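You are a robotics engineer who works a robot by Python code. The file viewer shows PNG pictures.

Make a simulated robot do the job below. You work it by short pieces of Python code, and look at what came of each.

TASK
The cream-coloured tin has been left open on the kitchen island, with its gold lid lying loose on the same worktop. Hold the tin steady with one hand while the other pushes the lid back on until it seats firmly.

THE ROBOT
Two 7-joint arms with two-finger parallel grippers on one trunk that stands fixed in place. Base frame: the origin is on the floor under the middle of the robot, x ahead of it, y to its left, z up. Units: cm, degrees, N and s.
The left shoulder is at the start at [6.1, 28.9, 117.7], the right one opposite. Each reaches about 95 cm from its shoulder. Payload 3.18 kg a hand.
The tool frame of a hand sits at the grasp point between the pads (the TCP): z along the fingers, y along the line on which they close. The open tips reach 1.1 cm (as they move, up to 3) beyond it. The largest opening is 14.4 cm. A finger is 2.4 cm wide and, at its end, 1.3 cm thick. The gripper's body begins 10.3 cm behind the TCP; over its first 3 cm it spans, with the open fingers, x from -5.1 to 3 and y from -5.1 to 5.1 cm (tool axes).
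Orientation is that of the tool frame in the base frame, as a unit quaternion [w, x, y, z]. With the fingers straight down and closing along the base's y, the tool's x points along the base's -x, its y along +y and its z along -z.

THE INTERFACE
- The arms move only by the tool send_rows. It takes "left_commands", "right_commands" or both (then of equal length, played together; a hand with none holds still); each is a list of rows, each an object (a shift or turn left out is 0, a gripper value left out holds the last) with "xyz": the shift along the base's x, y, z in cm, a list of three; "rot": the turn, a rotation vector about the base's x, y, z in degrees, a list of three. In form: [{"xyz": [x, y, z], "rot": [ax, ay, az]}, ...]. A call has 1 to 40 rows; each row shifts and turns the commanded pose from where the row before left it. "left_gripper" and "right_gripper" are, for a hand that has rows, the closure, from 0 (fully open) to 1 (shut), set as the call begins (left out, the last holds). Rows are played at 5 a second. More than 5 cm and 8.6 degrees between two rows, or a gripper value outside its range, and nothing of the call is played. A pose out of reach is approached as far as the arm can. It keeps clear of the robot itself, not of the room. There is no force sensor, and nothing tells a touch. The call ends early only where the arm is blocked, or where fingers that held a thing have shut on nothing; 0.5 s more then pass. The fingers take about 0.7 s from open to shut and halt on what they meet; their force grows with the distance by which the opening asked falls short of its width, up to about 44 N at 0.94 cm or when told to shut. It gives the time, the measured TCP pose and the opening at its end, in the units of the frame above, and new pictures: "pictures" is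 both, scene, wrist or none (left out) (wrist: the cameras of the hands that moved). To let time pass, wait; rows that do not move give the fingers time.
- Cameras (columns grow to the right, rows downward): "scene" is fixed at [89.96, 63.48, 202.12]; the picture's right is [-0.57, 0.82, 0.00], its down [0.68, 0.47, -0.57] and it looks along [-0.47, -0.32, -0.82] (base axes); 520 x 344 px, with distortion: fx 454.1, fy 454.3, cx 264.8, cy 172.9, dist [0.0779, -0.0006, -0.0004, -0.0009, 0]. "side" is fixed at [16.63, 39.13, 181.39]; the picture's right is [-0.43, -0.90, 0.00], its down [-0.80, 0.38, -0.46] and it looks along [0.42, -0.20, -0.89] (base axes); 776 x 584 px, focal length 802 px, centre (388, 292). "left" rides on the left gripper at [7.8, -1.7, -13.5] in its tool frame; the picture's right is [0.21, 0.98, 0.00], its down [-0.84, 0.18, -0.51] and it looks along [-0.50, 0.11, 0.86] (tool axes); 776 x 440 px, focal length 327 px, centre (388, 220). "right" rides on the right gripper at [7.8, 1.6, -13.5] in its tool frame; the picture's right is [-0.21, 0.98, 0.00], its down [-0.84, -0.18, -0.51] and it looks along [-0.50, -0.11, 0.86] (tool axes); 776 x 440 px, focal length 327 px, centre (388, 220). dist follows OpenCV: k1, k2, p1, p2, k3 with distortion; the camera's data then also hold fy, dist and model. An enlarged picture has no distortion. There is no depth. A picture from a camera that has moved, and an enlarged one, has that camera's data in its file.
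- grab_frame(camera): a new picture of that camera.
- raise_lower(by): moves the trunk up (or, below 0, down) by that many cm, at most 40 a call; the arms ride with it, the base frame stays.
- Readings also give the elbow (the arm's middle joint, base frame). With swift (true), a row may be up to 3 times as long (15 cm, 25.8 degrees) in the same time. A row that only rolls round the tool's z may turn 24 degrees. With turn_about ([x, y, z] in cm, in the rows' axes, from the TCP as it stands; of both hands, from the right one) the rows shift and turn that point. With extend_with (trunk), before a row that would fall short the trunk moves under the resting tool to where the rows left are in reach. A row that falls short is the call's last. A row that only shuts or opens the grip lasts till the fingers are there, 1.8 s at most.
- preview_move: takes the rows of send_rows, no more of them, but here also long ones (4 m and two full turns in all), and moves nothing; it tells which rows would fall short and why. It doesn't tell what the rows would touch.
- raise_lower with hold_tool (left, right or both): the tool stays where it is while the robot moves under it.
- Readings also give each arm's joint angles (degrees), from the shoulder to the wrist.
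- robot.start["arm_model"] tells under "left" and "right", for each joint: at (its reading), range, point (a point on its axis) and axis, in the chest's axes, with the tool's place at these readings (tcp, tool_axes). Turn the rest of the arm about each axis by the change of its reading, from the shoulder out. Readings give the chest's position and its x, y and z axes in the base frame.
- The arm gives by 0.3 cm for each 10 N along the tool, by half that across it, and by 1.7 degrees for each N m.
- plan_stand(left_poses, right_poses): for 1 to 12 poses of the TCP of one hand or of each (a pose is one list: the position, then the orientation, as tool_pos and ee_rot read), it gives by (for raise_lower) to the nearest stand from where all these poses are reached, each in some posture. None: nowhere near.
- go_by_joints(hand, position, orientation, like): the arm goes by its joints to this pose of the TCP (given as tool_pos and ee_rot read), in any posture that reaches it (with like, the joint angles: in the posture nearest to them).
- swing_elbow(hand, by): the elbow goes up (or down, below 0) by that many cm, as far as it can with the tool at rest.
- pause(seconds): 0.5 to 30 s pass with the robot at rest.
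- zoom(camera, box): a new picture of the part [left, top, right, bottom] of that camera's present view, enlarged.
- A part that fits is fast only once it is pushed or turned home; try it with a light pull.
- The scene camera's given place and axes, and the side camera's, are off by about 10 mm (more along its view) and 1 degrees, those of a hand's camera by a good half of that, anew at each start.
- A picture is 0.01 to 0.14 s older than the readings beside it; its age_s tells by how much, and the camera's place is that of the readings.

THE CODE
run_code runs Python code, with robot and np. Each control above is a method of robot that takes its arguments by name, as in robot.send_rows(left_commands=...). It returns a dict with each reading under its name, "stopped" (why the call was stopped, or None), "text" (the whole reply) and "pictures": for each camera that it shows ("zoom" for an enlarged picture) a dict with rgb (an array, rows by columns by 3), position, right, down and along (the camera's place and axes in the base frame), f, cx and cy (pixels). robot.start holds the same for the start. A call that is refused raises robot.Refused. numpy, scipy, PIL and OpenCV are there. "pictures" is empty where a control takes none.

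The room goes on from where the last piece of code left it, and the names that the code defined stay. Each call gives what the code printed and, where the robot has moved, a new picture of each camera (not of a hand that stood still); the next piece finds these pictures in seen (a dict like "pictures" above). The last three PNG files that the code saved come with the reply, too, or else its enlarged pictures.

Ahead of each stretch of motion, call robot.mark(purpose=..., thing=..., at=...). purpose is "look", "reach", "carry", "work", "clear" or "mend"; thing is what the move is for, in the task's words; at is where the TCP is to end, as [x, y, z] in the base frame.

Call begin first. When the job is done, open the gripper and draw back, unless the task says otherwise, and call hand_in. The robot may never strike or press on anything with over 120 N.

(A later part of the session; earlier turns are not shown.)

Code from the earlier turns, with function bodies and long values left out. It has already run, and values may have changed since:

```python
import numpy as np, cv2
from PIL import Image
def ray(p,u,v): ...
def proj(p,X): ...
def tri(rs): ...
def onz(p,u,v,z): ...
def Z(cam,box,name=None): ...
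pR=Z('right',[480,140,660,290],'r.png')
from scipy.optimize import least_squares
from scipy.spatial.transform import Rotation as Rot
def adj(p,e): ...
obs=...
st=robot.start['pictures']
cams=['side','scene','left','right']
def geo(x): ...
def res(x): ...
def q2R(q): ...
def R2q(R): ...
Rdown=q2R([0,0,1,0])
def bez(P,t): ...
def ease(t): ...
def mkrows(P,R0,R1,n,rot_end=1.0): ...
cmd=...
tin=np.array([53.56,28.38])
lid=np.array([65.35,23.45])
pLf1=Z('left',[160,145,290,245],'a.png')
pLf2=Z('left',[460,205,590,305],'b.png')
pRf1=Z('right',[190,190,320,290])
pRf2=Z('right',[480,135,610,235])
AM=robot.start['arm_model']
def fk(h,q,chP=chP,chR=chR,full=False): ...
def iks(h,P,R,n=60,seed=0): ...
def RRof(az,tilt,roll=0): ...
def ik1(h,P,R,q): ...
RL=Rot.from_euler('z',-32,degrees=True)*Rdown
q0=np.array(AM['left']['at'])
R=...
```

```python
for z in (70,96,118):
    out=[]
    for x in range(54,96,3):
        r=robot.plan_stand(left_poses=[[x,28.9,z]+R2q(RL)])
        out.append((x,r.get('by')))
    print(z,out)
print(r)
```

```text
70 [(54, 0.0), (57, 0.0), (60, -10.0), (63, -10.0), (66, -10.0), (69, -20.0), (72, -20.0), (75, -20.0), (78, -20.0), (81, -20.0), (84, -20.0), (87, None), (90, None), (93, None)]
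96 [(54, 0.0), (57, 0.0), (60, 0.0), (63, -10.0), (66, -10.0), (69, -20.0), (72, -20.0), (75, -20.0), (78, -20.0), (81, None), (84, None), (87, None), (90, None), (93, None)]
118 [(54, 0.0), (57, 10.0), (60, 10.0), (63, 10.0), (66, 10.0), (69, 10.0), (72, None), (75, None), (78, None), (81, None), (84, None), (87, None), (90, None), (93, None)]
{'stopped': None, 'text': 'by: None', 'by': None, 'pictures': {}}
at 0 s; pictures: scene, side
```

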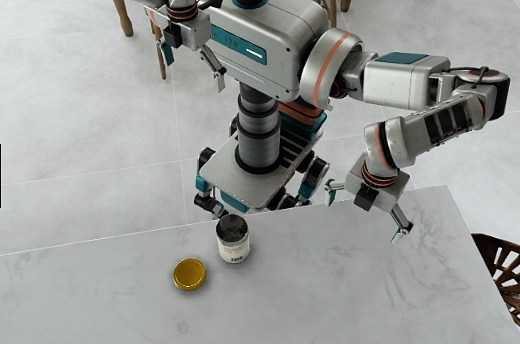

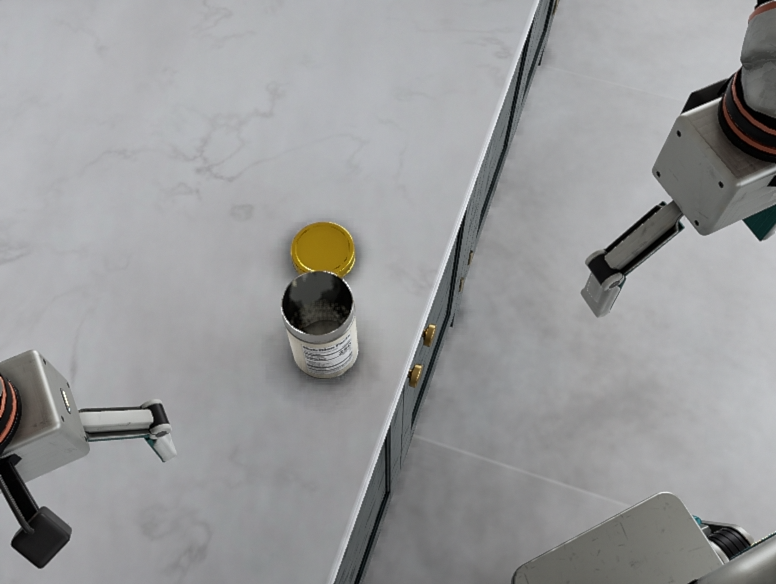

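```python
tipsT=np.array([[0,8.5,1.1],[0,-8.5,1.1],[0,10,-4],[0,-10,-4]])
for P,psi in (([52,50,108],-12),([56,48,108],-18),([60,44,108],-22),([62,42,106],-25),([58,46,111],-20),([63,40,110],-25)):
    R=Rot.from_euler('z',psi,degrees=True)*Rdown
    for seed in ([85,60,-55,85,-140,150,140],[100,60,-75,85,-125,130,145],[125,60,-105,85,-105,110,150]):
        q1=ik1('left',np.array(P,float),R,seed)
        if q1 is None: continue
        F=[fk('left',q0+(q1-q0)*t) for t in np.linspace(0,1,21)]
        ps=np.array([f[0] for f in F]);tp=np.vstack([f[0]+tipsT@f[1].T for f in F])
        print(P,q1,'len %.1f/%.1f minz %.1f tip %.1f tin %.1f tilt %.0f'%(np.linalg.norm(np.diff(ps,axis=0),axis=1).sum(),np.linalg.norm(ps[-1]-ps[0]),ps[:,2].min(),tp[:,2].min(),np.linalg.norm(tp[:,:2]-tin,axis=1).min()-3.9,max(np.degrees(np.arccos(min(1,-f[1][2,2]))) for f in F)))
```

```text
[52, 50, 108] [  94.7   66.5  -67.3   92.9 -150.9  151.3  132.1] len 31.0/15.5 minz 105.0 tip 102.4 tin 8.5 tilt 12
[52, 50, 108] [ 107.7   67.8  -84.7   92.9 -136.5  139.1  141.2] len 31.1/15.5 minz 104.5 tip 101.5 tin 8.5 tilt 14
[52, 50, 108] [ 130.9   66.1 -115.6   92.9 -117.3  122.4  150.3] len 33.4/15.5 minz 103.2 tip 99.4 tin 8.2 tilt 19
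[56, 48, 108] [  96.4   59.8  -69.8   85.7 -151.1  149.1  127.2] len 36.4/19.1 minz 103.7 tip 100.6 tin 6.2 tilt 15
[56, 48, 108] [ 107.2   61.   -85.5   85.8 -135.8  136.8  136.3] len 36.3/19.1 minz 103.2 tip 99.7 tin 6.2 tilt 17
[56, 48, 108] [ 127.1   59.2 -114.4   85.8 -114.2  119.2  145.4] len 38.5/19.1 minz 101.8 tip 97.6 tin 5.8 tilt 23
[60, 44, 108] [  97.2   51.6  -71.    79.  -151.3  147.2  125.9] len 43.0/23.8 minz 102.1 tip 98.5 tin 3.0 tilt 18
[60, 44, 108] [ 106.3   52.8  -85.5   79.  -135.1  134.8  135. ] len 42.6/23.8 minz 101.7 tip 97.7 tin 3.0 tilt 21
[60, 44, 108] [ 123.4   51.1 -112.9   79.  -111.1  116.6  144. ] len 44.5/23.8 minz 100.3 tip 95.7 tin 2.3 tilt 27
[62, 42, 106] [  94.5   47.9  -69.9   76.3 -151.2  143.9  125.9] len 46.5/27.1 minz 100.2 tip 96.6 tin 2.3 tilt 19
[62, 42, 106] [ 103.5   49.3  -84.8   76.3 -134.3  131.5  134.9] len 46.0/27.1 minz 99.9 tip 95.8 tin 2.3 tilt 22
[62, 42, 106] [ 120.    47.6 -112.3   76.3 -109.4  113.1  143.5] len 47.7/27.1 minz 98.6 tip 93.8 tin 1.2 tilt 28
[58, 46, 111] [ 102.4   54.7  -74.    80.1 -151.7  151.6  123.3] len 39.9/20.2 minz 104.1 tip 100.5 tin 4.4 tilt 18
[58, 46, 111] [ 111.1   55.5  -87.5   80.1 -136.3  139.6  132.3] len 39.8/20.2 minz 103.7 tip 99.8 tin 4.4 tilt 21
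[58, 46, 111] [ 128.2   53.6 -114.4   80.1 -112.8  121.5  141.7] len 42.1/20.2 minz 102.3 tip 97.6 tin 3.9 tilt 26
[63, 40, 110] [ 100.8   43.8  -73.5   71.5 -151.5  147.6  123.3] len 49.0/27.4 minz 101.5 tip 97.3 tin 1.9 tilt 22
[63, 40, 110] [ 108.4   44.7  -86.9   71.5 -134.6  135.5  132.2] len 48.6/27.4 minz 101.1 tip 96.6 tin 1.8 tilt 25
[63, 40, 110] [ 122.8   43.  -112.5   71.5 -108.8  117.4  140.8] len 50.4/27.4 minz 99.9 tip 94.6 tin 0.4 tilt 31
at 0 s; pictures: none, as the robot has not moved
```

```python
for v1,v2 in (([43,56,96],[66,50,101]),([42,62,96],[68,52,101]),([42,68,96],[68,56,101]),([36,64,92],[66,56,101]),([42,76,94],[68,60,101])):
    P=[cmd['left'][0],v1,v2,[68,34,103],np.r_[lid,103]]
    rows,path=mkrows(P,cmd['left'][1],RL,24,0.9)
    ps=np.array([p for p,_ in path])
    print(v1,v2,'len %.0f minz %.1f maxy %.1f'%(sum(np.linalg.norm(r['xyz']) for r in rows),ps[:,2].min(),ps[:,1].max()),robot.preview_move(left_commands=rows)['text'][:140])
for psi in (-35,-60):
  for tl in (5,8,11,15):
    R=Rot.from_euler('z',psi,degrees=True)*Rot.from_euler('y',-tl,degrees=True)*Rdown
    g=np.r_[lid,94.5]-2*R.as_matrix()[:,2]
    rows,_=mkrows([cmd['left'][0],[60,40,114],g+[0,0,14],g],cmd['left'][1],R,24,0.7)
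    r2,_=mkrows([g,g+[0,0,14],g+[-4,2,14],g+[-12,5,14]],R,R,12)
    print(psi,tl,robot.preview_move(left_commands=rows+r2)['text'][:140])
a=Z('side',[0,340,200,584],'a.png');b=Z('scene',[310,160,430,255],'b.png')
```

```text
[43, 56, 96] [66, 50, 101] len 54 minz 101.4 maxy 54.6 left hand would fall short: row 20, 21, 22 (row 20: joint 1, 2 at its end (1 is at the shoulder); short by 2.2 cm and 1.0 degrees; another p
[42, 62, 96] [68, 52, 101] len 57 minz 101.4 maxy 56.7 left hand would fall short: row 20, 21, 22 (row 20: joint 1, 2 at its end (1 is at the shoulder); short by 2.3 cm and 1.0 degrees; another p
[42, 68, 96] [68, 56, 101] len 61 minz 101.5 maxy 59.6 left hand would fall short: row 20, 21, 22 (row 20: joint 1, 2 at its end (1 is at the shoulder); short by 2.1 cm and 1.0 degrees; another p
[36, 64, 92] [66, 56, 101] len 61 minz 100.4 maxy 57.9 left hand would fall short: row 20, 21, 22, 24 (row 20: joint 1, 2 at its end (1 is at the shoulder); short by 1.8 cm and 1.0 degrees; anoth
[42, 76, 94] [68, 60, 101] len 68 minz 100.9 maxy 63.6 left hand would fall short: row 20, 21, 22, 24 (row 20: joint 1, 2 at its end (1 is at the shoulder); short by 1.6 cm and 1.0 degrees; anoth
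-35 5 left hand would fall short: row 20, 22 (row 20: joint 1, 2 at its end (1 is at the shoulder); short by 0.9 cm and 0.0 degrees; another postu
-35 8 every row is in reach
-35 11 every row is in reach
-35 15 every row is in reach
-60 5 left hand would fall short: row 20, 22 (row 20: joint 1, 2 at its end (1 is at the shoulder); short by 1.0 cm and 0.0 degrees; another postu
-60 8 every row is in reach
-60 11 every row is in reach
-60 15 every row is in reach
at 0 s; pictures: scene, side, a.png, b.png
```

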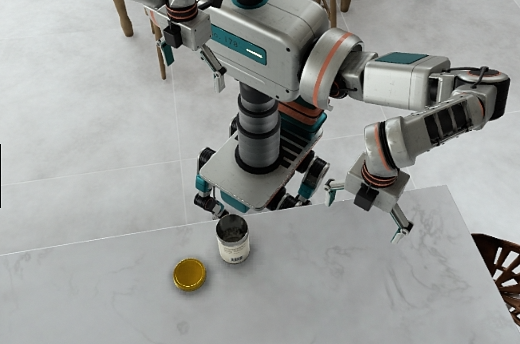

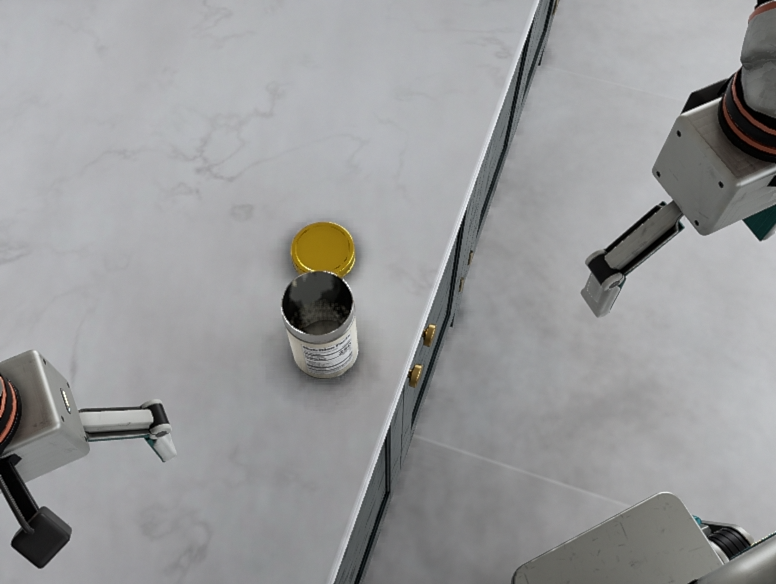

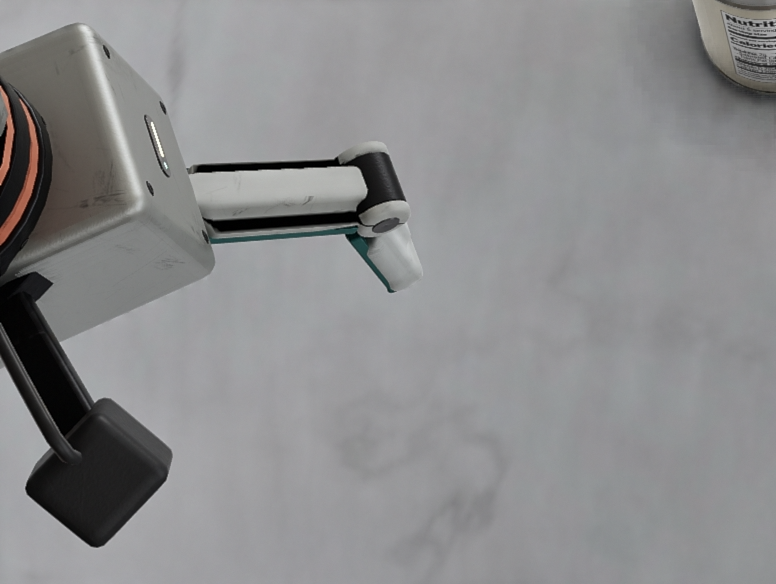

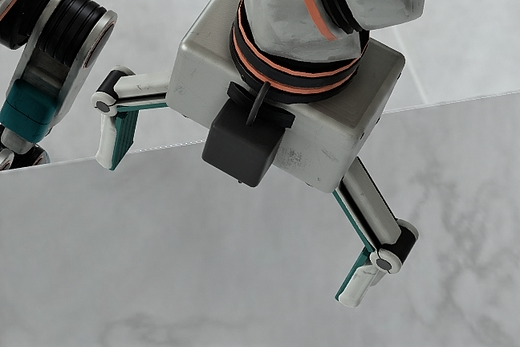

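```python
from scipy.spatial import cKDTree
np.set_printoptions(precision=2,suppress=True,linewidth=160)
def intool(p,pos,R):
    q=dict(p);Ri=R.inv()
    q['position']=Ri.apply(p['position']-pos)
    for k in('right','down','along'): q[k]=Ri.apply(p[k])
    return q
pt=intool(st['right'],*cmd['right'])
for u,v in [(654,216),(689,228),(143,308),(118,322),(532,160),(243,218),(610,222),(172,298)]:
    o,d=ray(pt,u,v);print((u,v),o+d*(1.25-o[0])/d[0])
def box(x,y,z,s=0.4):
    g=np.meshgrid(*[np.linspace(a,b,max(2,int(abs(b-a)/s)+1)) for a,b in(x,y,z)]);return np.c_[[a.ravel() for a in g]].T
def grip(w,h):
    tip=3-1.9*(max(0,w-4.4)/10)**2;P=[box((-3,3),(-5.1,5.1),(-18,-10.3),.6),box((-5.1,-3),(-2,2),(-13.3,-10.3)),box((-7,-3),(-2,2),(-17,-13.3))]
    cy=-1.7 if h=='left' else 1.6
    P.append(box((6,11),(cy-2,cy+2),(-17,-12.6)))
    for s_ in(-1,1):
        P.append(box((-1.2,1.2),(s_*w/2,s_*(w/2+1.4)),(tip-5,tip)))
        P.append(box((-1.3,1.3),(s_*w/2,s_*(w/2+2.3)),(tip-6.5,tip-4.3)))
        for t in np.linspace(0,1,12):
            y=(w/2+1.2)*(1-t)+3.5*t;z=(tip-5.4)*(1-t)-10.3*t
            P.append(box((-1.3,1.3),(s_*(y-1.2),s_*(y+1.2)),(z-.2,z+.2)))
    return np.vstack(P)
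def RLof(psi,tl): return Rot.from_euler('z',psi,degrees=True)*Rot.from_euler('y',-tl,degrees=True)*Rdown
th=np.linspace(0,2*np.pi,60)
tinP=np.vstack([np.c_[tin[0]+3.9*np.cos(th),tin[1]+3.9*np.sin(th),0*th+z] for z in np.linspace(93.5,105.5,25)])
def md(A,B): return cKDTree(A).query(B)[0].min()
RL=RLof(-36,10);RR=RRof(63,28)
aL=RL.as_matrix()[:,2];aR=RR.as_matrix()[:,2]
gL=np.r_[lid,94.6]-2.1*aL;gR=np.r_[tin,98.8]-1.0*aR
preL=gL+[0,0,7];preR=gR-6*aR;plL=gL+np.r_[tin-lid,10.4]
W=lambda h,w,p,R:p+R.apply(grip(w,h))
print('pre',md(W('left',10.8,preL,RL),W('right',10.8,preR,RR)),md(W('left',10.8,preL,RL),tinP))
print('grasp',md(W('left',10.8,gL,RL),W('right',10.8,gR,RR)),md(W('left',10.8,gL,RL),tinP))
print('place',md(W('left',8,plL,RL),W('right',7.8,gR,RR)),'release',md(W('left',10,plL,RL),W('right',7.8,gR,RR)))
rowsR,pathR=mkrows([cmd['right'][0],preR-9*aR,preR],cmd['right'][1],RR,18,0.92)
rowsL,pathL=mkrows([cmd['left'][0],[57,36,118],preL+[0,0,12],preL],cmd['left'][1],RL,18,0.7)
for rows in(rowsR,rowsL): print(max(np.linalg.norm(r['xyz']) for r in rows),max(np.linalg.norm(r['rot']) for r in rows))
print([ (round(md(W('left',10.8,*a),W('right',10.8,*b)),1),round(md(W('left',10.8,*a),tinP),1),round(md(W('right',10.8,*b),tinP),1)) for a,b in zip(pathL[8:],pathR[8:])])
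r2L,_=mkrows([preL,gL],RL,RL,5);r2R,_=mkrows([preR,gR],RR,RR,5)
r3L,_=mkrows([gL,gL+[0,0,16],gL+[0,0,16],plL+[0,0,8],plL-[0,0,1]],RL,RL,14);r3R,_=mkrows([gR,gR],RR,RR,14)
print(robot.preview_move(left_commands=rowsL+r2L+r3L,right_commands=rowsR+r2R+r3R)['text'])
```

```text
(654, 216) [ 1.25  8.76 -4.85]
(689, 228) [ 1.25  9.15 -5.68]
(143, 308) [ 1.25 -8.58 -5.12]
(118, 322) [ 1.25 -9.15 -5.66]
(532, 160) [1.25 7.24 0.96]
(243, 218) [ 1.25 -7.15  0.76]
(610, 222) [ 1.25  7.51 -4.77]
(172, 298) [ 1.25 -7.62 -4.83]
pre 2.4979255539196057 6.66654222940671
grasp 1.4867336925192578 1.7560711424827375
place 1.2776113055784715 release 0.6071000457732623
2.9150200655715977 7.789124121205665
3.7976901086928696 4.428899078403182
[(np.float64(16.3), np.float64(8.9), np.float64(14.3)), (np.float64(14.7), np.float64(8.4), np.float64(12.0)), (np.float64(13.6), np.float64(7.0), np.float64(9.8)), (np.float64(10.2), np.float64(5.8), np.float64(7.8)), (np.float64(7.1), np.float64(5.8), np.float64(6.2)), (np.float64(4.8), np.float64(6.4), np.float64(5.0)), (np.float64(3.7), np.float64(6.9), np.float64(4.0)), (np.float64(3.6), np.float64(6.9), np.float64(3.3)), (np.float64(2.8), np.float64(6.8), np.float64(2.8)), (np.float64(2.5), np.float64(6.7), np.float64(2.6))]
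every row is in reach
at 0 s; pictures: scene, side
```

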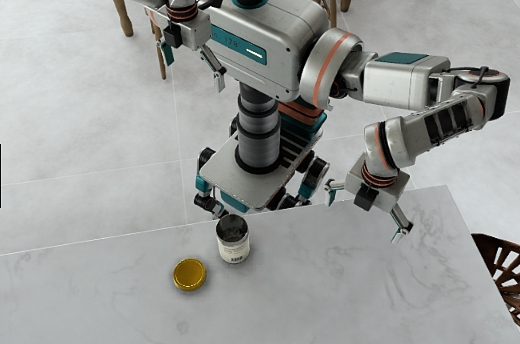

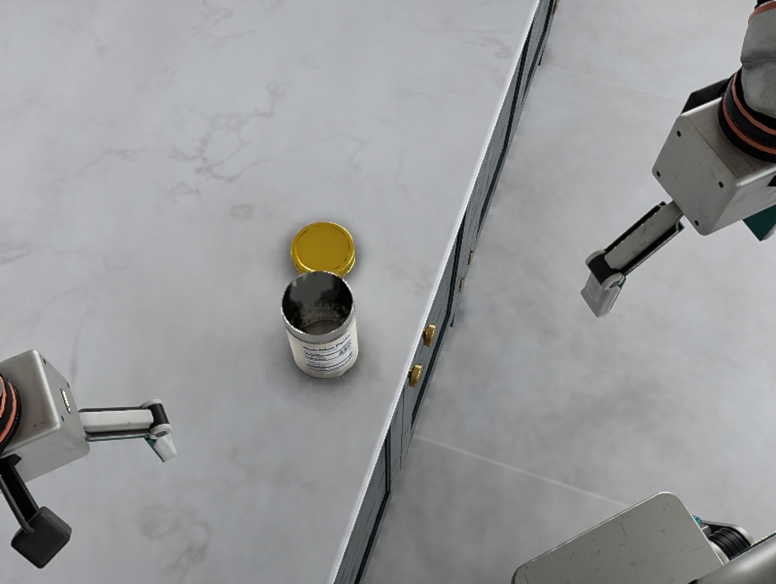

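```python
for az,tl,psi in ((66,25,-34),(69,22,-32),(71,20,-30)):
    RL=RLof(psi,10);RR=RRof(az,tl)
    aL=RL.as_matrix()[:,2];aR=RR.as_matrix()[:,2]
    gL=np.r_[lid,94.6]-2.1*aL;gR=np.r_[tin,98.6]-1.2*aR
    preL=gL+[0,0,7];preR=gR-6*aR;plL=gL+np.r_[tin-lid,10.4]
    print(az,tl,psi,'pre',md(W('left',10.8,preL,RL),W('right',10.8,preR,RR)))
    print(' grasp',md(W('left',10.8,gL,RL),W('right',10.8,gR,RR)),md(W('left',10.8,gL,RL),tinP))
    print(' place',md(W('left',8,plL,RL),W('right',7.8,gR,RR)),'release',md(W('left',10,plL,RL),W('right',7.8,gR,RR)))
    G=W('right',10.8,gR,RR);m=G[:,0]+G[:,1]>67;print(' over worktop min z',G[m,2].min())
    rowsR,pathR=mkrows([cmd['right'][0],preR-9*aR,preR],cmd['right'][1],RR,19,0.95)
    rowsL,pathL=mkrows([cmd['left'][0],[57,36,118],preL+[0,0,12],preL],cmd['left'][1],RL,19,0.7)
    r2L,_=mkrows([preL,gL],RL,RL,5);r2R,_=mkrows([preR,gR],RR,RR,5)
    r3L,_=mkrows([gL,gL+[0,0,16],gL+[0,0,16],plL+[0,0,8],plL-[0,0,1]],RL,RL,14);r3R,_=mkrows([gR,gR],RR,RR,14)
    print(' ',max(np.linalg.norm(r['rot']) for r in rowsR),robot.preview_move(left_commands=rowsL+r2L+r3L,right_commands=rowsR+r2R+r3R)['text'])
```

```text
66 25 -34 pre 2.674462639358775
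 grasp 1.517775674229271 1.9268882173544395
 place 1.9603350996236075 release 1.4553390220339135
 over worktop min z 97.08061622043984
  7.453941703647832 every row is in reach
69 22 -32 pre 2.6386021304139633
 grasp 1.5651053659215202 2.188442768041284
 place 2.243320776467402 release 2.0151559068903127
 over worktop min z 97.10462134163122
  7.771984012806887 every row is in reach
71 20 -30 pre 2.521219054560875
 grasp 1.627243872917449 2.3255364192658643
 place 2.4666780443980887 release 2.273458154341139
 over worktop min z 97.12290635341246
  7.9821607825109835 left hand would fall short: row 24 (row 24: joint 1, 2, 7 at its end (1 is at the shoulder); short by 0.8 cm and 0.0 degrees; another posture of the arm reaches the last pose; with extend_with the robot looks for a place from which the rows are in reach)
at 0 s; pictures: scene, side
```

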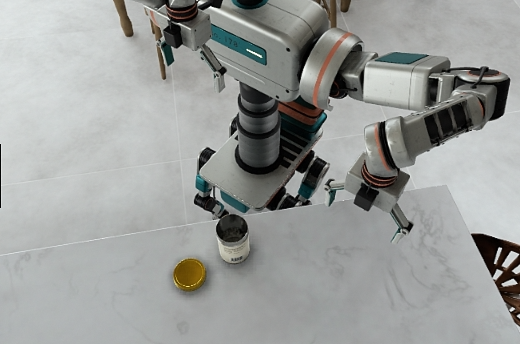

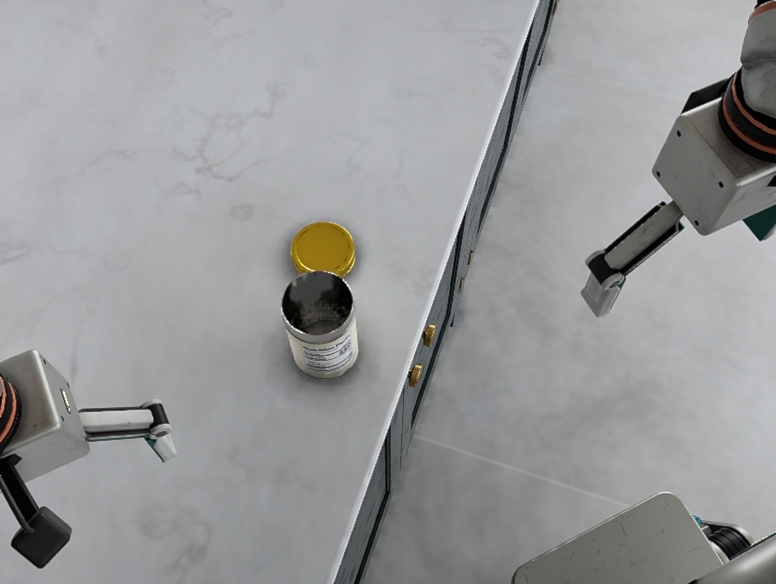

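```python
RL=RLof(-35,10);RR=RRof(68,23)
aL=RL.as_matrix()[:,2];aR=RR.as_matrix()[:,2]
gL=np.r_[lid,94.6]-2.1*aL;gR=np.r_[tin,98.6]-1.2*aR
preL=gL+[0,0,7];preR=gR-6*aR;plL=gL+np.r_[tin-lid,10.4]
rowsR,pathR=mkrows([cmd['right'][0],preR-9*aR,preR],cmd['right'][1],RR,19,0.95)
rowsL,pathL=mkrows([cmd['left'][0],[57,36,118],preL+[0,0,12],preL],cmd['left'][1],RL,19,0.7)
r2L,_=mkrows([preL,gL],RL,RL,5);r2R,_=mkrows([preR,gR],RR,RR,5)
r3L,_=mkrows([gL,gL+[0,0,16],gL+[0,0,16],plL+[0,0,8],plL-[0,0,1]],RL,RL,14);r3R,_=mkrows([gR,gR],RR,RR,14)
t=robot.preview_move(left_commands=rowsL+r2L+r3L,right_commands=rowsR+r2R+r3R)['text'];print(t)
pose0={h:list(cmd[h]) for h in cmd}
if 'every row' in t:
    robot.mark(purpose='reach',thing='gold lid (left hand) and cream-coloured tin (right hand)',at=gL.tolist())
    r=robot.send_rows(left_commands=rowsL,right_commands=rowsR,left_gripper=0.27,right_gripper=0.26)
    print(r['text'])
    cmd={'left':[preL,RL],'right':[preR,RR]};print(preL,R2q(RL),preR,R2q(RR))
```

```text
every row is in reach
t: 4.2
left_tool_pos: [65.07, 23.66, 103.64]
left_ee_rot: [0.082, 0.299, 0.95, -0.027]
left_width: 10.5
left_joint angles: [-58.4, 146.6, 61.8, 83.4, -91.3, 85.9, 162.8]
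left_elbow: [34.96, 46.49, 131.39]
right_tool_pos: [51.06, 22.16, 101.42]
right_ee_rot: [0.457, -0.468, 0.691, 0.307]
right_width: 10.68
right_joint angles: [87.7, 11.0, -94.7, 105.7, -157.8, 37.6, -131.8]
right_elbow: [42.12, -32.71, 114.11]
left joints allow a turn about the tool's z of: [330.0, -10.0]
right joints allow a turn about the tool's z of: [360.0, -60.0]
trunk travel left (down, up): [-25.8, 11.1]
chest position: [4.16, 0.01, 117.76]
chest axes: [[0.9985, 0.0, -0.0538], [0.0, 1.0, 0.0], [0.0538, 0.0, 0.9985]]
[ 65.05  23.66 103.67] [np.float64(0.08312190921349344), np.float64(0.29956152315159634), np.float64(0.95008776981561), np.float64(-0.0262082373043233)] [ 51.08  22.23 101.41] [np.float64(0.4575764985064564), np.float64(-0.4663030340048304), np.float64(0.6913226777146305), np.float64(0.3086392453495408)]
at 4 s; pictures: scene, right, left, side
```

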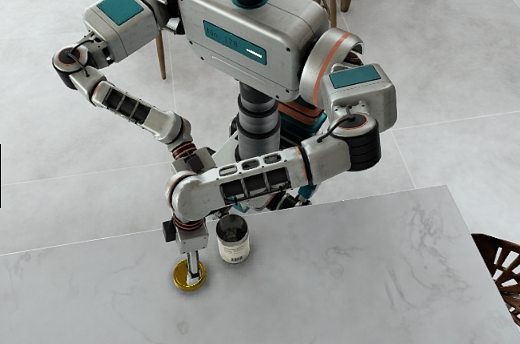

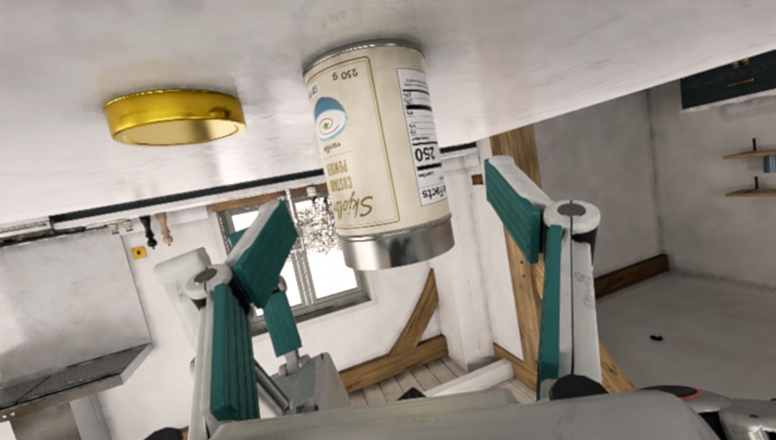

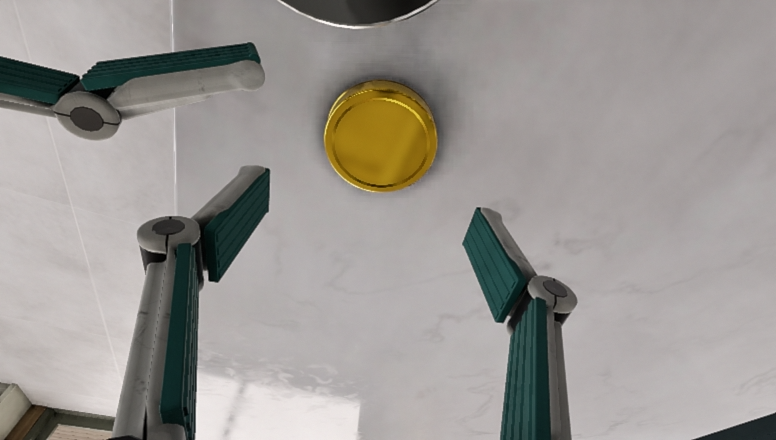

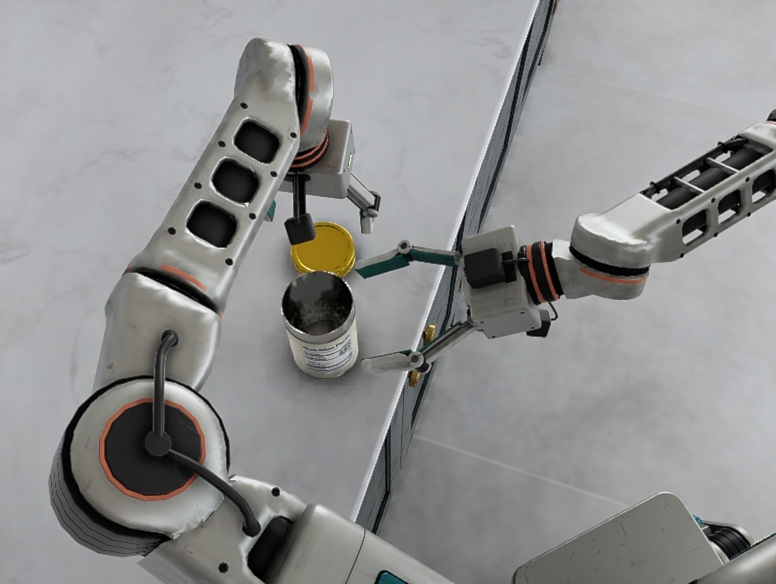

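```python
def poseof(r): return {h:[np.array(r[h+'_tool_pos']),q2R(r[h+'_ee_rot'])] for h in('left','right')}
pose1=poseof(r);seen1=dict(seen)
qR1=Z('right',[90,70,260,166],'a.png')
qR2=Z('right',[290,25,440,110]);qR3=Z('right',[320,195,470,280])
Image.fromarray(np.vstack([qR2['rgb'],qR3['rgb']])).save('b.png')
qL1=Z('left',[270,72,490,198]);qL2=Z('left',[265,0,455,107])
Image.fromarray(np.vstack([qL1['rgb'],qL2['rgb']])).save('c.png')
```

```text
at 4 s; pictures: a.png, b.png, c.png
```

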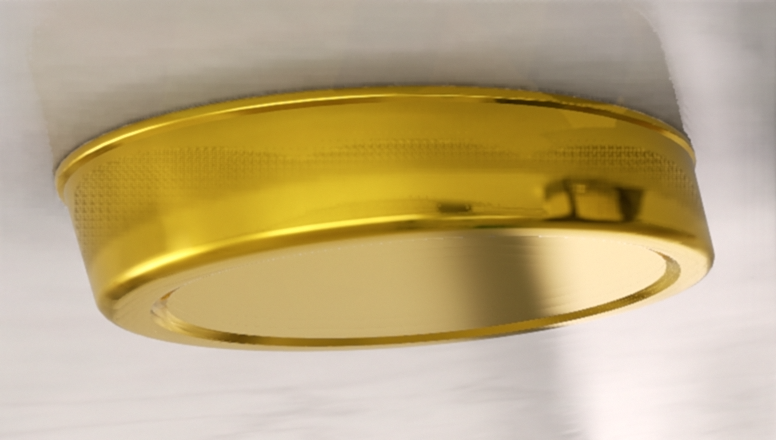

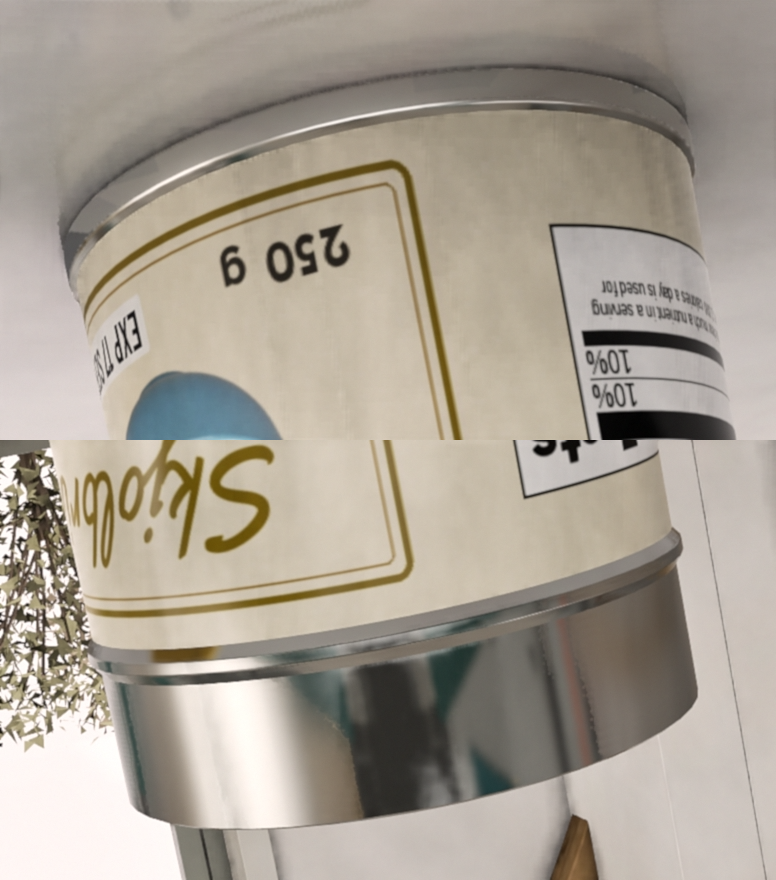

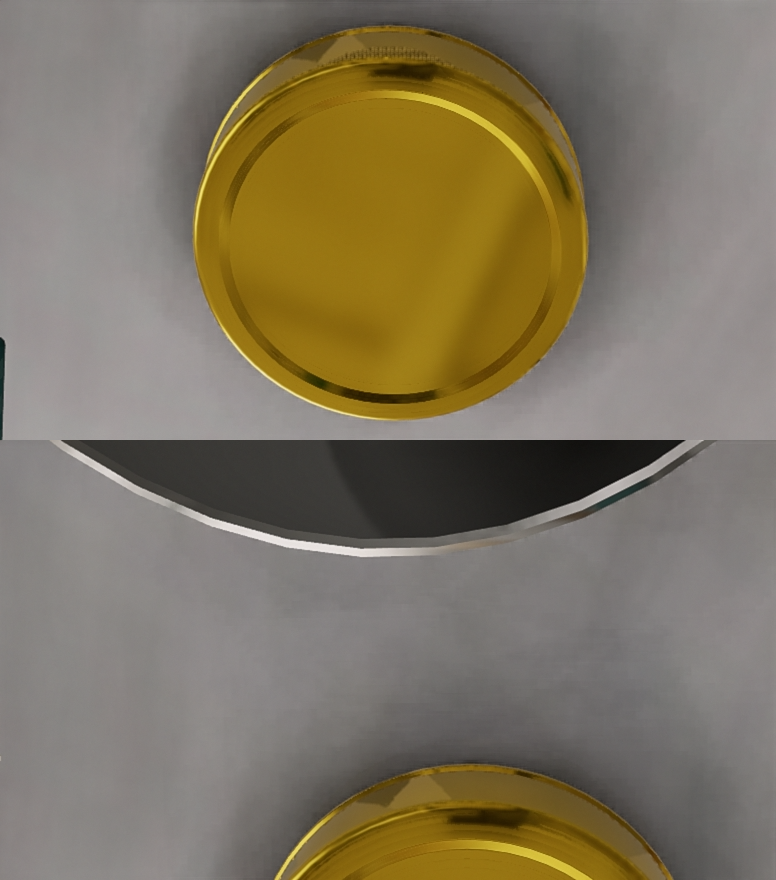

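```python
qL3=Z('left',[110,155,340,285]);qL4=Z('left',[410,198,640,328])
Image.fromarray(np.vstack([qL3['rgb'],qL4['rgb']])).save('a.png')
qR4=Z('right',[140,188,360,313]);qR5=Z('right',[440,145,660,270])
Image.fromarray(np.vstack([qR4['rgb'],qR5['rgb']])).save('b.png')
qS1=Z('side',[240,185,480,390],'c.png')
```

```text
at 4 s; pictures: a.png, b.png, c.png
```

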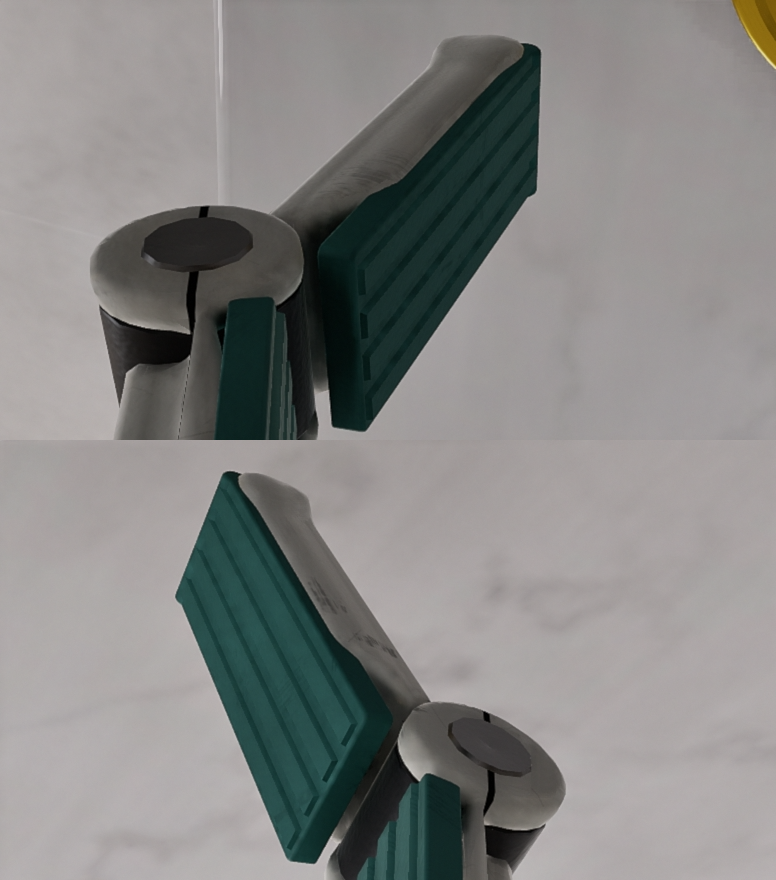

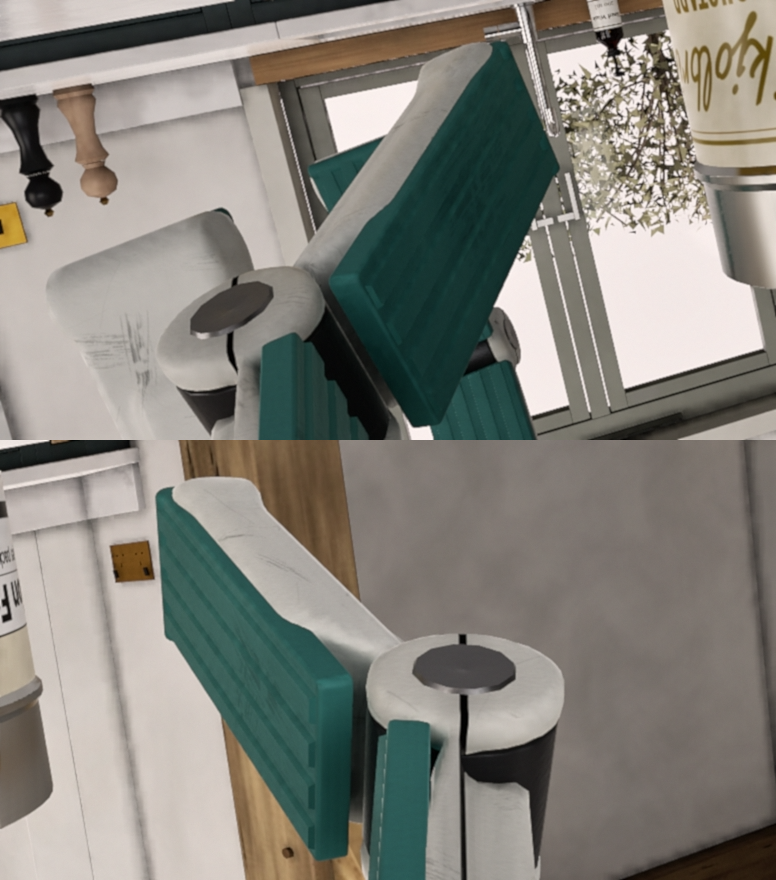

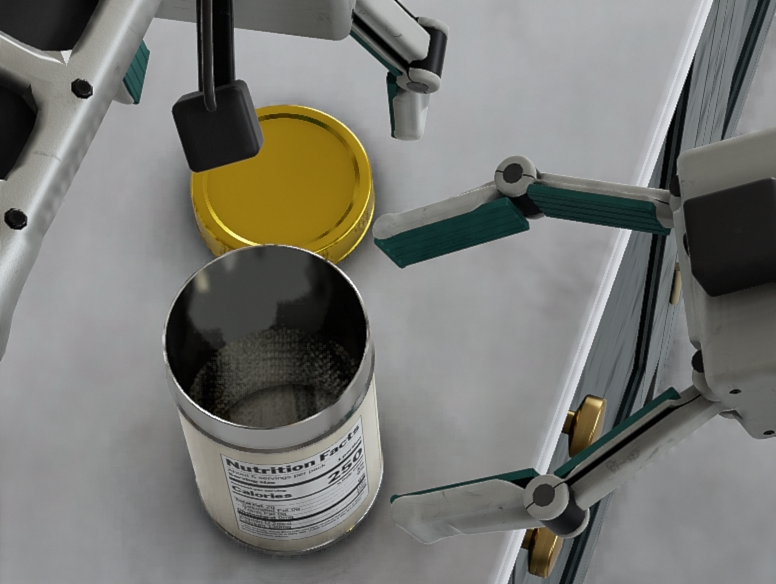

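```python
def lo(pts,d=440): return [(u,v-d) for u,v in pts]
obs0=[o for o in obs if o[2]!='sh']
obs1=[
('right',qR1,'lb',[(54,180),(75,150),(130,124),(220,101),(320,89),(420,85),(520,90),(610,104),(670,125),(695,155)]),
('right',qR1,'lt',[(99,308),(125,330),(200,346),(300,351),(400,347),(500,337),(600,317),(680,290),(714,260),(200,258),(300,235),(420,221),(560,221),(660,232)]),
('right',qR2,'tb',[(60,222),(100,185),(180,140),(280,100),(380,76),(480,66),(570,70),(640,88),(683,117)]),
('right',qR3,'rim',lo([(133,808),(170,823),(260,829),(350,823),(450,805),(560,776),(650,737),(695,703)])),
('right',qR3,'sh',lo([(100,674),(160,684),(260,679),(360,668),(480,645),(580,613),(650,583),(680,557)])),
('left',qL1,'lt',[(193,240),(205,305),(250,372),(320,410),(400,420),(480,402),(545,355),(582,290),(589,235),(204,180),(250,112),(320,70)]),
('left',qL1,'lb',[(215,135),(255,78),(320,37),(390,25),(460,38),(525,78),(567,138)]),
('left',qL2,'rim',lo([(52,442),(135,494),(210,526),(287,547),(362,557),(437,555),(512,542),(587,517),(660,480),(716,442)])),
]
# finger features: (camera,picture,hand,pose,width key,side,feature,xsign,uv,sigma px)
FF=[]
def addF(c,p,h,pose,wk,sd,L,sg=3):
    for f,xs,uv in L: FF.append((c,p,h,pose[h],wk,sd,f,xs,uv,sg))
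WD={'l0':14.41,'r0':14.38,'l1':10.5,'r1':10.68}
addF('left',pLf1,'left',pose0,'l0',-1,[('tip',1,(355,112)),('tip',-1,(364,319))],5)
addF('left',pLf2,'left',pose0,'l0',1,[('tip',1,(366,91)),('tip',-1,(286,259))],5)
addF('left',st['left'],'left',pose0,'l0',-1,[('pin',1,(68,238))],1.5);addF('left',st['left'],'left',pose0,'l0',1,[('pin',1,(625,321))],1.5)
addF('right',pRf1,'right',pose0,'r0',-1,[('tip',1,(335,120)),('tip',-1,(418,283))],5)
addF('right',pRf2,'right',pose0,'r0',1,[('tip',1,(324,111)),('tip',-1,(322,310))],5)
addF('right',st['right'],'right',pose0,'r0',-1,[('pin',1,(143,306))],1.5);addF('right',pR,'right',pose0,'r0',1,[('pin',1,(635,227))],4)
addF('left',qL3,'left',pose1,'l1',-1,[('tip',1,(541,45)),('tip',-1,(537,193)),('root',1,(358,250)),('root',-1,(367,431)),('pin',1,(197,243))])
addF('left',qL4,'left',pose1,'l1',1,[('tip',1,(224,31)),('tip',-1,(175,158)),('root',1,(362,277)),('root',-1,(290,422)),('pin',1,(490,304))])
addF('right',qR4,'right',pose1,'r1',-1,[('tip',1,(506,42)),('tip',-1,(560,172)),('root',1,(358,282)),('root',-1,(440,424)),('pin',1,(231,308))])
addF('right',qR5,'right',pose1,'r1',1,[('tip',1,(157,50)),('tip',-1,(165,198)),('root',1,(318,243)),('root',-1,(315,419)),('pin',1,(464,226))])
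addF('side',qS1,'right',pose1,'r1',-1,[('pin',-1,(515,173)),('tip',-1,(374,240)),('tip',1,(402,268))],2)
addF('side',qS1,'right',pose1,'r1',1,[('pin',-1,(544,494))],2)
addF('side',qS1,'left',pose1,'l1',-1,[('pin',1,(424,84))],2)
addF('left',seen1['left'],'right',pose1,'r1',-1,[('pin',-1,(87,119)),('tip',1,(252,42))],1.5)
TH=np.linspace(0,2*np.pi,241)
def cdist(q,c,rad,pts,Rm=np.eye(3)):
    X=np.array(c)+(np.c_[np.cos(TH),np.sin(TH),0*TH]*rad)@Rm.T
    U=proj(q,X);A=U[:-1];D=U[1:]-A;out=[]
    ok=((X-q['position'])@q['along'])>1;ok=ok[:-1]&ok[1:];A=A[ok];D=D[ok]
    L2=(D*D).sum(1)
    for p in np.array(pts,float):
        t=np.clip(((p-A)*D).sum(1)/L2,0,1);e=p-A-t[:,None]*D;d=(e*e).sum(1);i=d.argmin()
        out.append(np.sqrt(d[i])*np.sign(D[i,0]*e[i,1]-D[i,1]*e[i,0]))
    return np.array(out)
P0=dict(lx=65.35,ly=23.45,zl=95.1,rl=3.92,rlb=4.04,tx=53.56,ty=28.38,zr=105.5,rr=3.8,zs=103.8,rs=3.9,zt=93.4,rt=3.94,
 hw=1.15,pl=5.8,dy=0.,dyr=0.,kx=1.35,ky=1.4,kz=6.,l0=1.1,r0=1.1,l1=2.3,r1=2.3)
for c in cams:
    for i in range(6): P0[c+str(i)]=0.
def Eof(P,c): return np.array([P[c+str(i)] for i in range(6)])
def fpt(P,wk,sd,f,xs):
    w=WD[wk]/2;tz=P[wk]
    return np.array({'tip':[xs*P['hw'],sd*(w+P['dy']),tz],'root':[xs*P['hw'],sd*(w+P['dyr']),tz-P['pl']],'pin':[xs*P['kx'],sd*(w+P['ky']),tz-P['kz']]}[f])
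def circ(P,k):
    return {'lt':([P['lx'],P['ly'],P['zl']],P['rl']),'lb':([P['lx'],P['ly'],P['zt']+.05],P['rlb']),'rim':([P['tx'],P['ty'],P['zr']],P['rr']),'sh':([P['tx'],P['ty'],P['zs']],P['rs']),'tb':([P['tx'],P['ty'],P['zt']+.03],P['rt'])}[k]
OBS=obs0+obs1;EXTRA=[]
def resid(P,verbose=False):
    r=[]
    for c,p,k,pts in OBS:
        q=adj(p,Eof(P,c));cc,rad=circ(P,k)
        sg=np.hypot(1.5,0.04*q['f']/np.linalg.norm(q['position']-cc))
        d=cdist(q,cc,rad,pts);r+=list(d/sg)
        if verbose: print(c,k,round(sg,1),d.round(1))
    for c,p,h,pose,wk,sd,f,xs,uv,sg in FF:
        q=adj(p,Eof(P,c));d=proj(q,pose[0]+pose[1].apply(fpt(P,wk,sd,f,xs)))[0]-uv;r+=list(d/sg)
        if verbose: print(c,h,wk,sd,f,xs,d.round(1))
    for c in cams:
        s=1 if c in('side','scene') else .6
        r+=list(Eof(P,c)/(s*np.array([.7,.7,1.,.6,.6,.6])))
    r+=[(P['l0']-1.1)/.05,(P['r0']-P['l0'])/.02,P['dy']/.05]
    for f in EXTRA: r+=list(f(P,verbose))
    return np.array(r)
def solve(P0):
    ks=list(P0)
    s=least_squares(lambda x:resid(dict(zip(ks,x))),np.array([P0[k] for k in ks],float),method='lm',max_nfev=12*len(ks))
    C=np.linalg.inv(s.jac.T@s.jac);P=dict(zip(ks,s.x))
    print('cost',s.cost,len(s.fun));print(', '.join('%s %.2f(%.2f)'%(k,P[k],np.sqrt(C[i,i])) for i,k in enumerate(ks)))
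    return P
P1=solve(P0);_=resid(P1,True)
for h,p,pose in(('left',st['left'],pose0),('left',pLf1,pose0),('left',qL3,pose1),('left',qL1,pose1),('right',st['right'],pose0),('right',qR4,pose1)):
    q=intool(p,*pose[h]);print(h,q['position'],q['along'].round(4).tolist())
```

```text
cost 258.12060412130745 288
lx 65.71(0.03), ly 23.40(0.02), zl 93.74(0.03), rl 3.97(0.01), rlb 4.06(0.02), tx 53.77(0.02), ty 28.41(0.02), zr 104.56(0.03), rr 3.86(0.01), zs 108.30(34.03), rs 30.10(199.92), zt 92.00(0.03), rt 3.96(0.02), hw 1.19(0.01), pl 5.65(0.03), dy 0.04(0.01), dyr 0.19(0.02), kx 1.33(0.03), ky 1.46(0.02), kz 6.05(0.04), l0 1.11(0.04), r0 1.13(0.04), l1 2.34(0.05), r1 2.27(0.03), side0 0.67(0.18), side1 0.13(0.18), side2 0.75(0.21), side3 -0.36(0.11), side4 0.29(0.11), side5 0.24(0.16), scene0 -0.50(0.50), scene1 -0.12(0.47), scene2 -0.91(0.46), scene3 -0.57(0.25), scene4 0.09(0.27), scene5 -0.22(0.22), left0 0.56(0.02), left1 -0.46(0.03), left2 0.54(0.04), left3 0.53(0.08), left4 0.63(0.05), left5 0.32(0.06), right0 -0.22(0.02), right1 -0.22(0.03), right2 -0.03(0.03), right3 -0.18(0.05), right4 0.62(0.04), right5 0.43(0.05)
right lt 2.1 [-0.3 -0.5  1.8  1.5  2.4  1.6  0.5 -0.2 -0.2  0.9  0.5 -1.7 -0.3  0.9  0.7 -0.9 -1.1]
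right lb 2.1 [-0.4 -1.3 -1.8 -0.3  0.1 -0.5  3.4]
side lt 2.4 [-0.5 -2.5  0.3  0.8 -0.3 -0.3 -0.3 -0.5  0.2 -1.4 -2.3]
side lb 2.4 [ 0.1  1.4  0.6 -0.3  0.2]
scene lt 1.6 [ 1.5  0.7  0.9 -0.3 -1.5 -0.4  1.2  1.9  0.2 -2.7]
side rim 2.3 [ 0.7 -0.2 -0.9 -0.3 -1.3 -1.1 -2.  -1.8 -1.7  2.   1.5 -0.5  0.5 -0.7]
scene rim 1.6 [-0.1  0.1  0.4 -0.2 -1.1 -1.3  0.4  1.5  0.4 -0.2 -0.6 -1.1]
left rim 1.8 [-1.1  0.2  0.7  0.4  0.1  0.2  0.2  1.7 -1.7 -1.7]
side tb 2.1 [ 1.3  0.2 -0.6 -0.2  0.5 -0.6  0.6  0.3]
scene tb 1.6 [ 0.1 -0.4 -0.4 -1.6 -0.4]
left tb 1.7 [ 0.9  0.9  0.  -2.3 -2.1 -1.7]
right lb 2.6 [-1.6 -0.4  0.6  1.9  1.3  1.1  0.2 -0.1  0.4  1.8]
right lt 2.7 [-0.3 -1.2  0.4  1.6  1.8  2.5  1.  -0.3  0.6 -1.3  2.   2.9 -0.1 -0.9]
right tb 3.2 [ 6.8  0.8 -2.2  0.4  1.3  0.3 -1.3 -2.8  0.2]
right rim 3.3 [-0.5 -0.3 -1.5 -3.3 -2.7 -2.9 -0.8 -1.8]
right sh 3.2 [-27.   -3.   14.4  24.4  24.3   9.6  -9.3 -30.7]
left lt 2.4 [-0.9  1.8  5.   1.6 -1.7 -1.6 -0.8  0.9  2.1 -2.3 -2.5 -1.1]
left lb 2.4 [-0.1 -0.7 -0.1 -0.1 -0.2 -0.3 -1.6]
left rim 5.3 [-2.2 -0.2 -0.3 -0.3  0.5  0.5  1.   1.5  1.7  1.4]
left left l0 -1 tip 1 [8.8 0.8]
left left l0 -1 tip -1 [ 8.4 -5.3]
left left l0 1 tip 1 [6.9 5.6]
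left left l0 1 tip -1 [6.4 2.5]
left left l0 -1 pin 1 [ 4.9 -1.7]
left left l0 1 pin 1 [2.  1.7]
right right r0 -1 tip 1 [ 9.4 11.6]
right right r0 -1 tip -1 [7.7 7.8]
right right r0 1 tip 1 [-0.5 11.4]
right right r0 1 tip -1 [-0.2  2.7]
right right r0 -1 pin 1 [2.9 3.8]
right right r0 1 pin 1 [-3.7  7. ]
left left l1 -1 tip 1 [-1.4  1.6]
left left l1 -1 tip -1 [-2.7 -3.7]
left left l1 -1 root 1 [-2.4  2. ]
left left l1 -1 root -1 [-1.1  1.7]
left left l1 -1 pin 1 [-0.2 -3.8]
left left l1 1 tip 1 [-0.9  2.2]
left left l1 1 tip -1 [-1.1 -0.3]
left left l1 1 root 1 [ 0.1 -2.6]
left left l1 1 root -1 [-7.   1.2]
left left l1 1 pin 1 [-1.5  2.7]
right right r1 -1 tip 1 [-3.1 -2. ]
right right r1 -1 tip -1 [-3.  -4.7]
right right r1 -1 root 1 [-2.8 -6.5]
right right r1 -1 root -1 [0.7 3. ]
right right r1 -1 pin 1 [-4.4  1.1]
right right r1 1 tip 1 [-1.3 -1.9]
right right r1 1 tip -1 [ 0.2 -5.5]
right right r1 1 root 1 [ 0.1 -3.4]
right right r1 1 root -1 [1.  1.9]
right right r1 1 pin 1 [ 3.3 -2.7]
side right r1 -1 pin -1 [-0.7 -1. ]
side right r1 -1 tip -1 [2.5 3.4]
side right r1 -1 tip 1 [-0.4  0. ]
side right r1 1 pin -1 [0.1 2.6]
side left l1 -1 pin 1 [-4.1  3.6]
left right r1 -1 pin -1 [-0.8  2. ]
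left right r1 -1 tip 1 [-0.1  1.7]
left [  7.75  -1.74 -13.43] [-0.4958, 0.1079, 0.8617]
left [  7.75  -1.74 -13.43] [-0.4958, 0.1079, 0.8617]
left [  7.79  -1.66 -13.42] [-0.4982, 0.1095, 0.8601]
left [  7.79  -1.66 -13.42] [-0.4982, 0.1095, 0.8601]
right [  7.87   1.77 -13.59] [-0.4965, -0.1052, 0.8617]
right [  7.66   1.81 -13.58] [-0.4966, -0.1057, 0.8615]
at 4 s; pictures: none, as the robot has not moved
```

```python
POSES={0:pose0,1:pose1}
MNT={h:intool(st[h],*pose0[h]) for h in('left','right')}
MNT['left']['position']=np.array([7.8,-1.7,-13.5]);MNT['right']['position']=np.array([7.8,1.7,-13.5])
def poseid(p,h):
    return min(POSES,key=lambda i:np.linalg.norm(POSES[i][h][0]+POSES[i][h][1].apply(MNT[h]['position'])-p['position']) if h in POSES[i] else 1e9)
def addpose(P,i,hands=('left','right')):
    for h in hands:
        for j in range(6): P['d%s%d_%d'%(h[0],i,j)]=0.
def dl(P,h,i): return np.array([P['d%s%d_%d'%(h[0],i,j)] for j in range(6)])
def tpose(P,h,i,cache):
    if (h,i) not in cache:
        d=dl(P,h,i);p,R=POSES[i][h];cache[h,i]=(p+d[:3],(Rot.from_rotvec(np.radians(d[3:]))*R).as_matrix())
    return cache[h,i]
def camof(P,c,p,cache):
    if c not in cache: cache[c]=adj(MNT[c] if c in MNT else st[c],Eof(P,c))
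    m=cache[c];q={k:p[k] for k in('f','cx','cy')}
    if c in MNT:
        if 'pid' not in p: p['pid']=poseid(p,c)
        t,R=tpose(P,c,p['pid'],cache)
    else: t,R=np.zeros(3),np.eye(3)
    q['position']=t+R@m['position']
    for k in('right','down','along'): q[k]=R@m[k]
    return q
FF2=[(c,p,h,0 if wk[1]=='0' else 1,wk,sd,f,xs,uv,sg*(1.8 if wk[1]=='0' else 1)) for c,p,h,pose,wk,sd,f,xs,uv,sg in FF]
def resid(P,verbose=False):
    r=[];cache={}
    for c,p,k,pts in OBS:
        q=camof(P,c,p,cache);g=k(P,cache) if callable(k) else circ(P,k)
        sg=np.hypot(1.3,0.025*q['f']/np.linalg.norm(q['position']-g[0]))
        d=cdist(q,g[0],g[1],pts,*g[2:]);r+=list(d/sg)
        if verbose: print(c,k if not callable(k) else k.__name__,round(sg,1),d.round(1))
    for c,p,h,i,wk,sd,f,xs,uv,sg in FF2:
        q=camof(P,c,p,cache);t,R=tpose(P,h,i,cache);d=proj(q,t+R@fpt(P,wk,sd,f,xs))[0]-uv;r+=list(d/sg)
        if verbose and np.abs(d/sg).max()>2: print(c,h,wk,sd,f,xs,d.round(1))
    for c in cams:
        s=1 if c in('side','scene') else .6
        r+=list(Eof(P,c)/(s*np.array([.7,.7,1.,.6,.6,.6])))
    for i in POSES:
        for h in POSES[i]: r+=list(dl(P,h,i)/np.array([.06,.06,.06,.12,.12,.12]))
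    r+=[(P['l0']-1.1)/.05,(P['r0']-P['l0'])/.02,P['dy']/.05]
    for f in EXTRA: r+=list(f(P,cache,verbose))
    return np.array(r)
def solve(P0):
    global COV,KS
    ks=list(P0)
    s=least_squares(lambda x:resid(dict(zip(ks,x))),np.array([P0[k] for k in ks],float),max_nfev=10)
    C=np.linalg.inv(s.jac.T@s.jac);P=dict(zip(ks,s.x));COV=C;KS=ks
    print('cost',s.cost,len(s.fun));print(', '.join('%s %.2f(%.2f)'%(k,P[k],np.sqrt(C[i,i])) for i,k in enumerate(ks) if '_' not in k))
    for i in POSES:
        for h in POSES[i]: print(h,i,dl(P,h,i))
    return P
P1.update(zs=102.9,rs=3.9);addpose(P1,0);addpose(P1,1)
P1=solve(P1)
```

```text
cost 77.55760951588495 312
lx 65.68(0.06), ly 23.36(0.05), zl 93.67(0.06), rl 3.96(0.01), rlb 4.06(0.01), tx 53.80(0.04), ty 28.39(0.05), zr 104.47(0.06), rr 3.84(0.01), zs 102.73(0.06), rs 3.88(0.02), zt 91.94(0.06), rt 3.96(0.02), hw 1.18(0.01), pl 5.60(0.04), dy 0.00(0.02), dyr 0.17(0.02), kx 1.32(0.03), ky 1.41(0.03), kz 6.01(0.04), l0 1.09(0.04), r0 1.09(0.05), l1 2.31(0.06), r1 2.27(0.06), side0 0.55(0.18), side1 0.01(0.16), side2 1.07(0.24), side3 -0.45(0.10), side4 0.37(0.11), side5 0.32(0.16), scene0 -0.76(0.48), scene1 -0.12(0.44), scene2 -0.53(0.45), scene3 -0.63(0.24), scene4 0.21(0.25), scene5 -0.11(0.21), left0 0.61(0.03), left1 -0.46(0.05), left2 0.70(0.06), left3 0.44(0.11), left4 0.57(0.12), left5 0.48(0.08), right0 -0.06(0.04), right1 -0.07(0.05), right2 0.03(0.06), right3 -0.01(0.11), right4 0.45(0.12), right5 0.28(0.07)
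left 0 [ 0.01 -0.    0.05 -0.03  0.02  0.01]
right 0 [ 0.01  0.01  0.02  0.09 -0.03  0.02]
left 1 [-0.04 -0.02 -0.04  0.08  0.02  0.07]
right 1 [ 0.02  0.01 -0.03  0.01  0.01 -0.04]
at 4 s; pictures: none, as the robot has not moved
```

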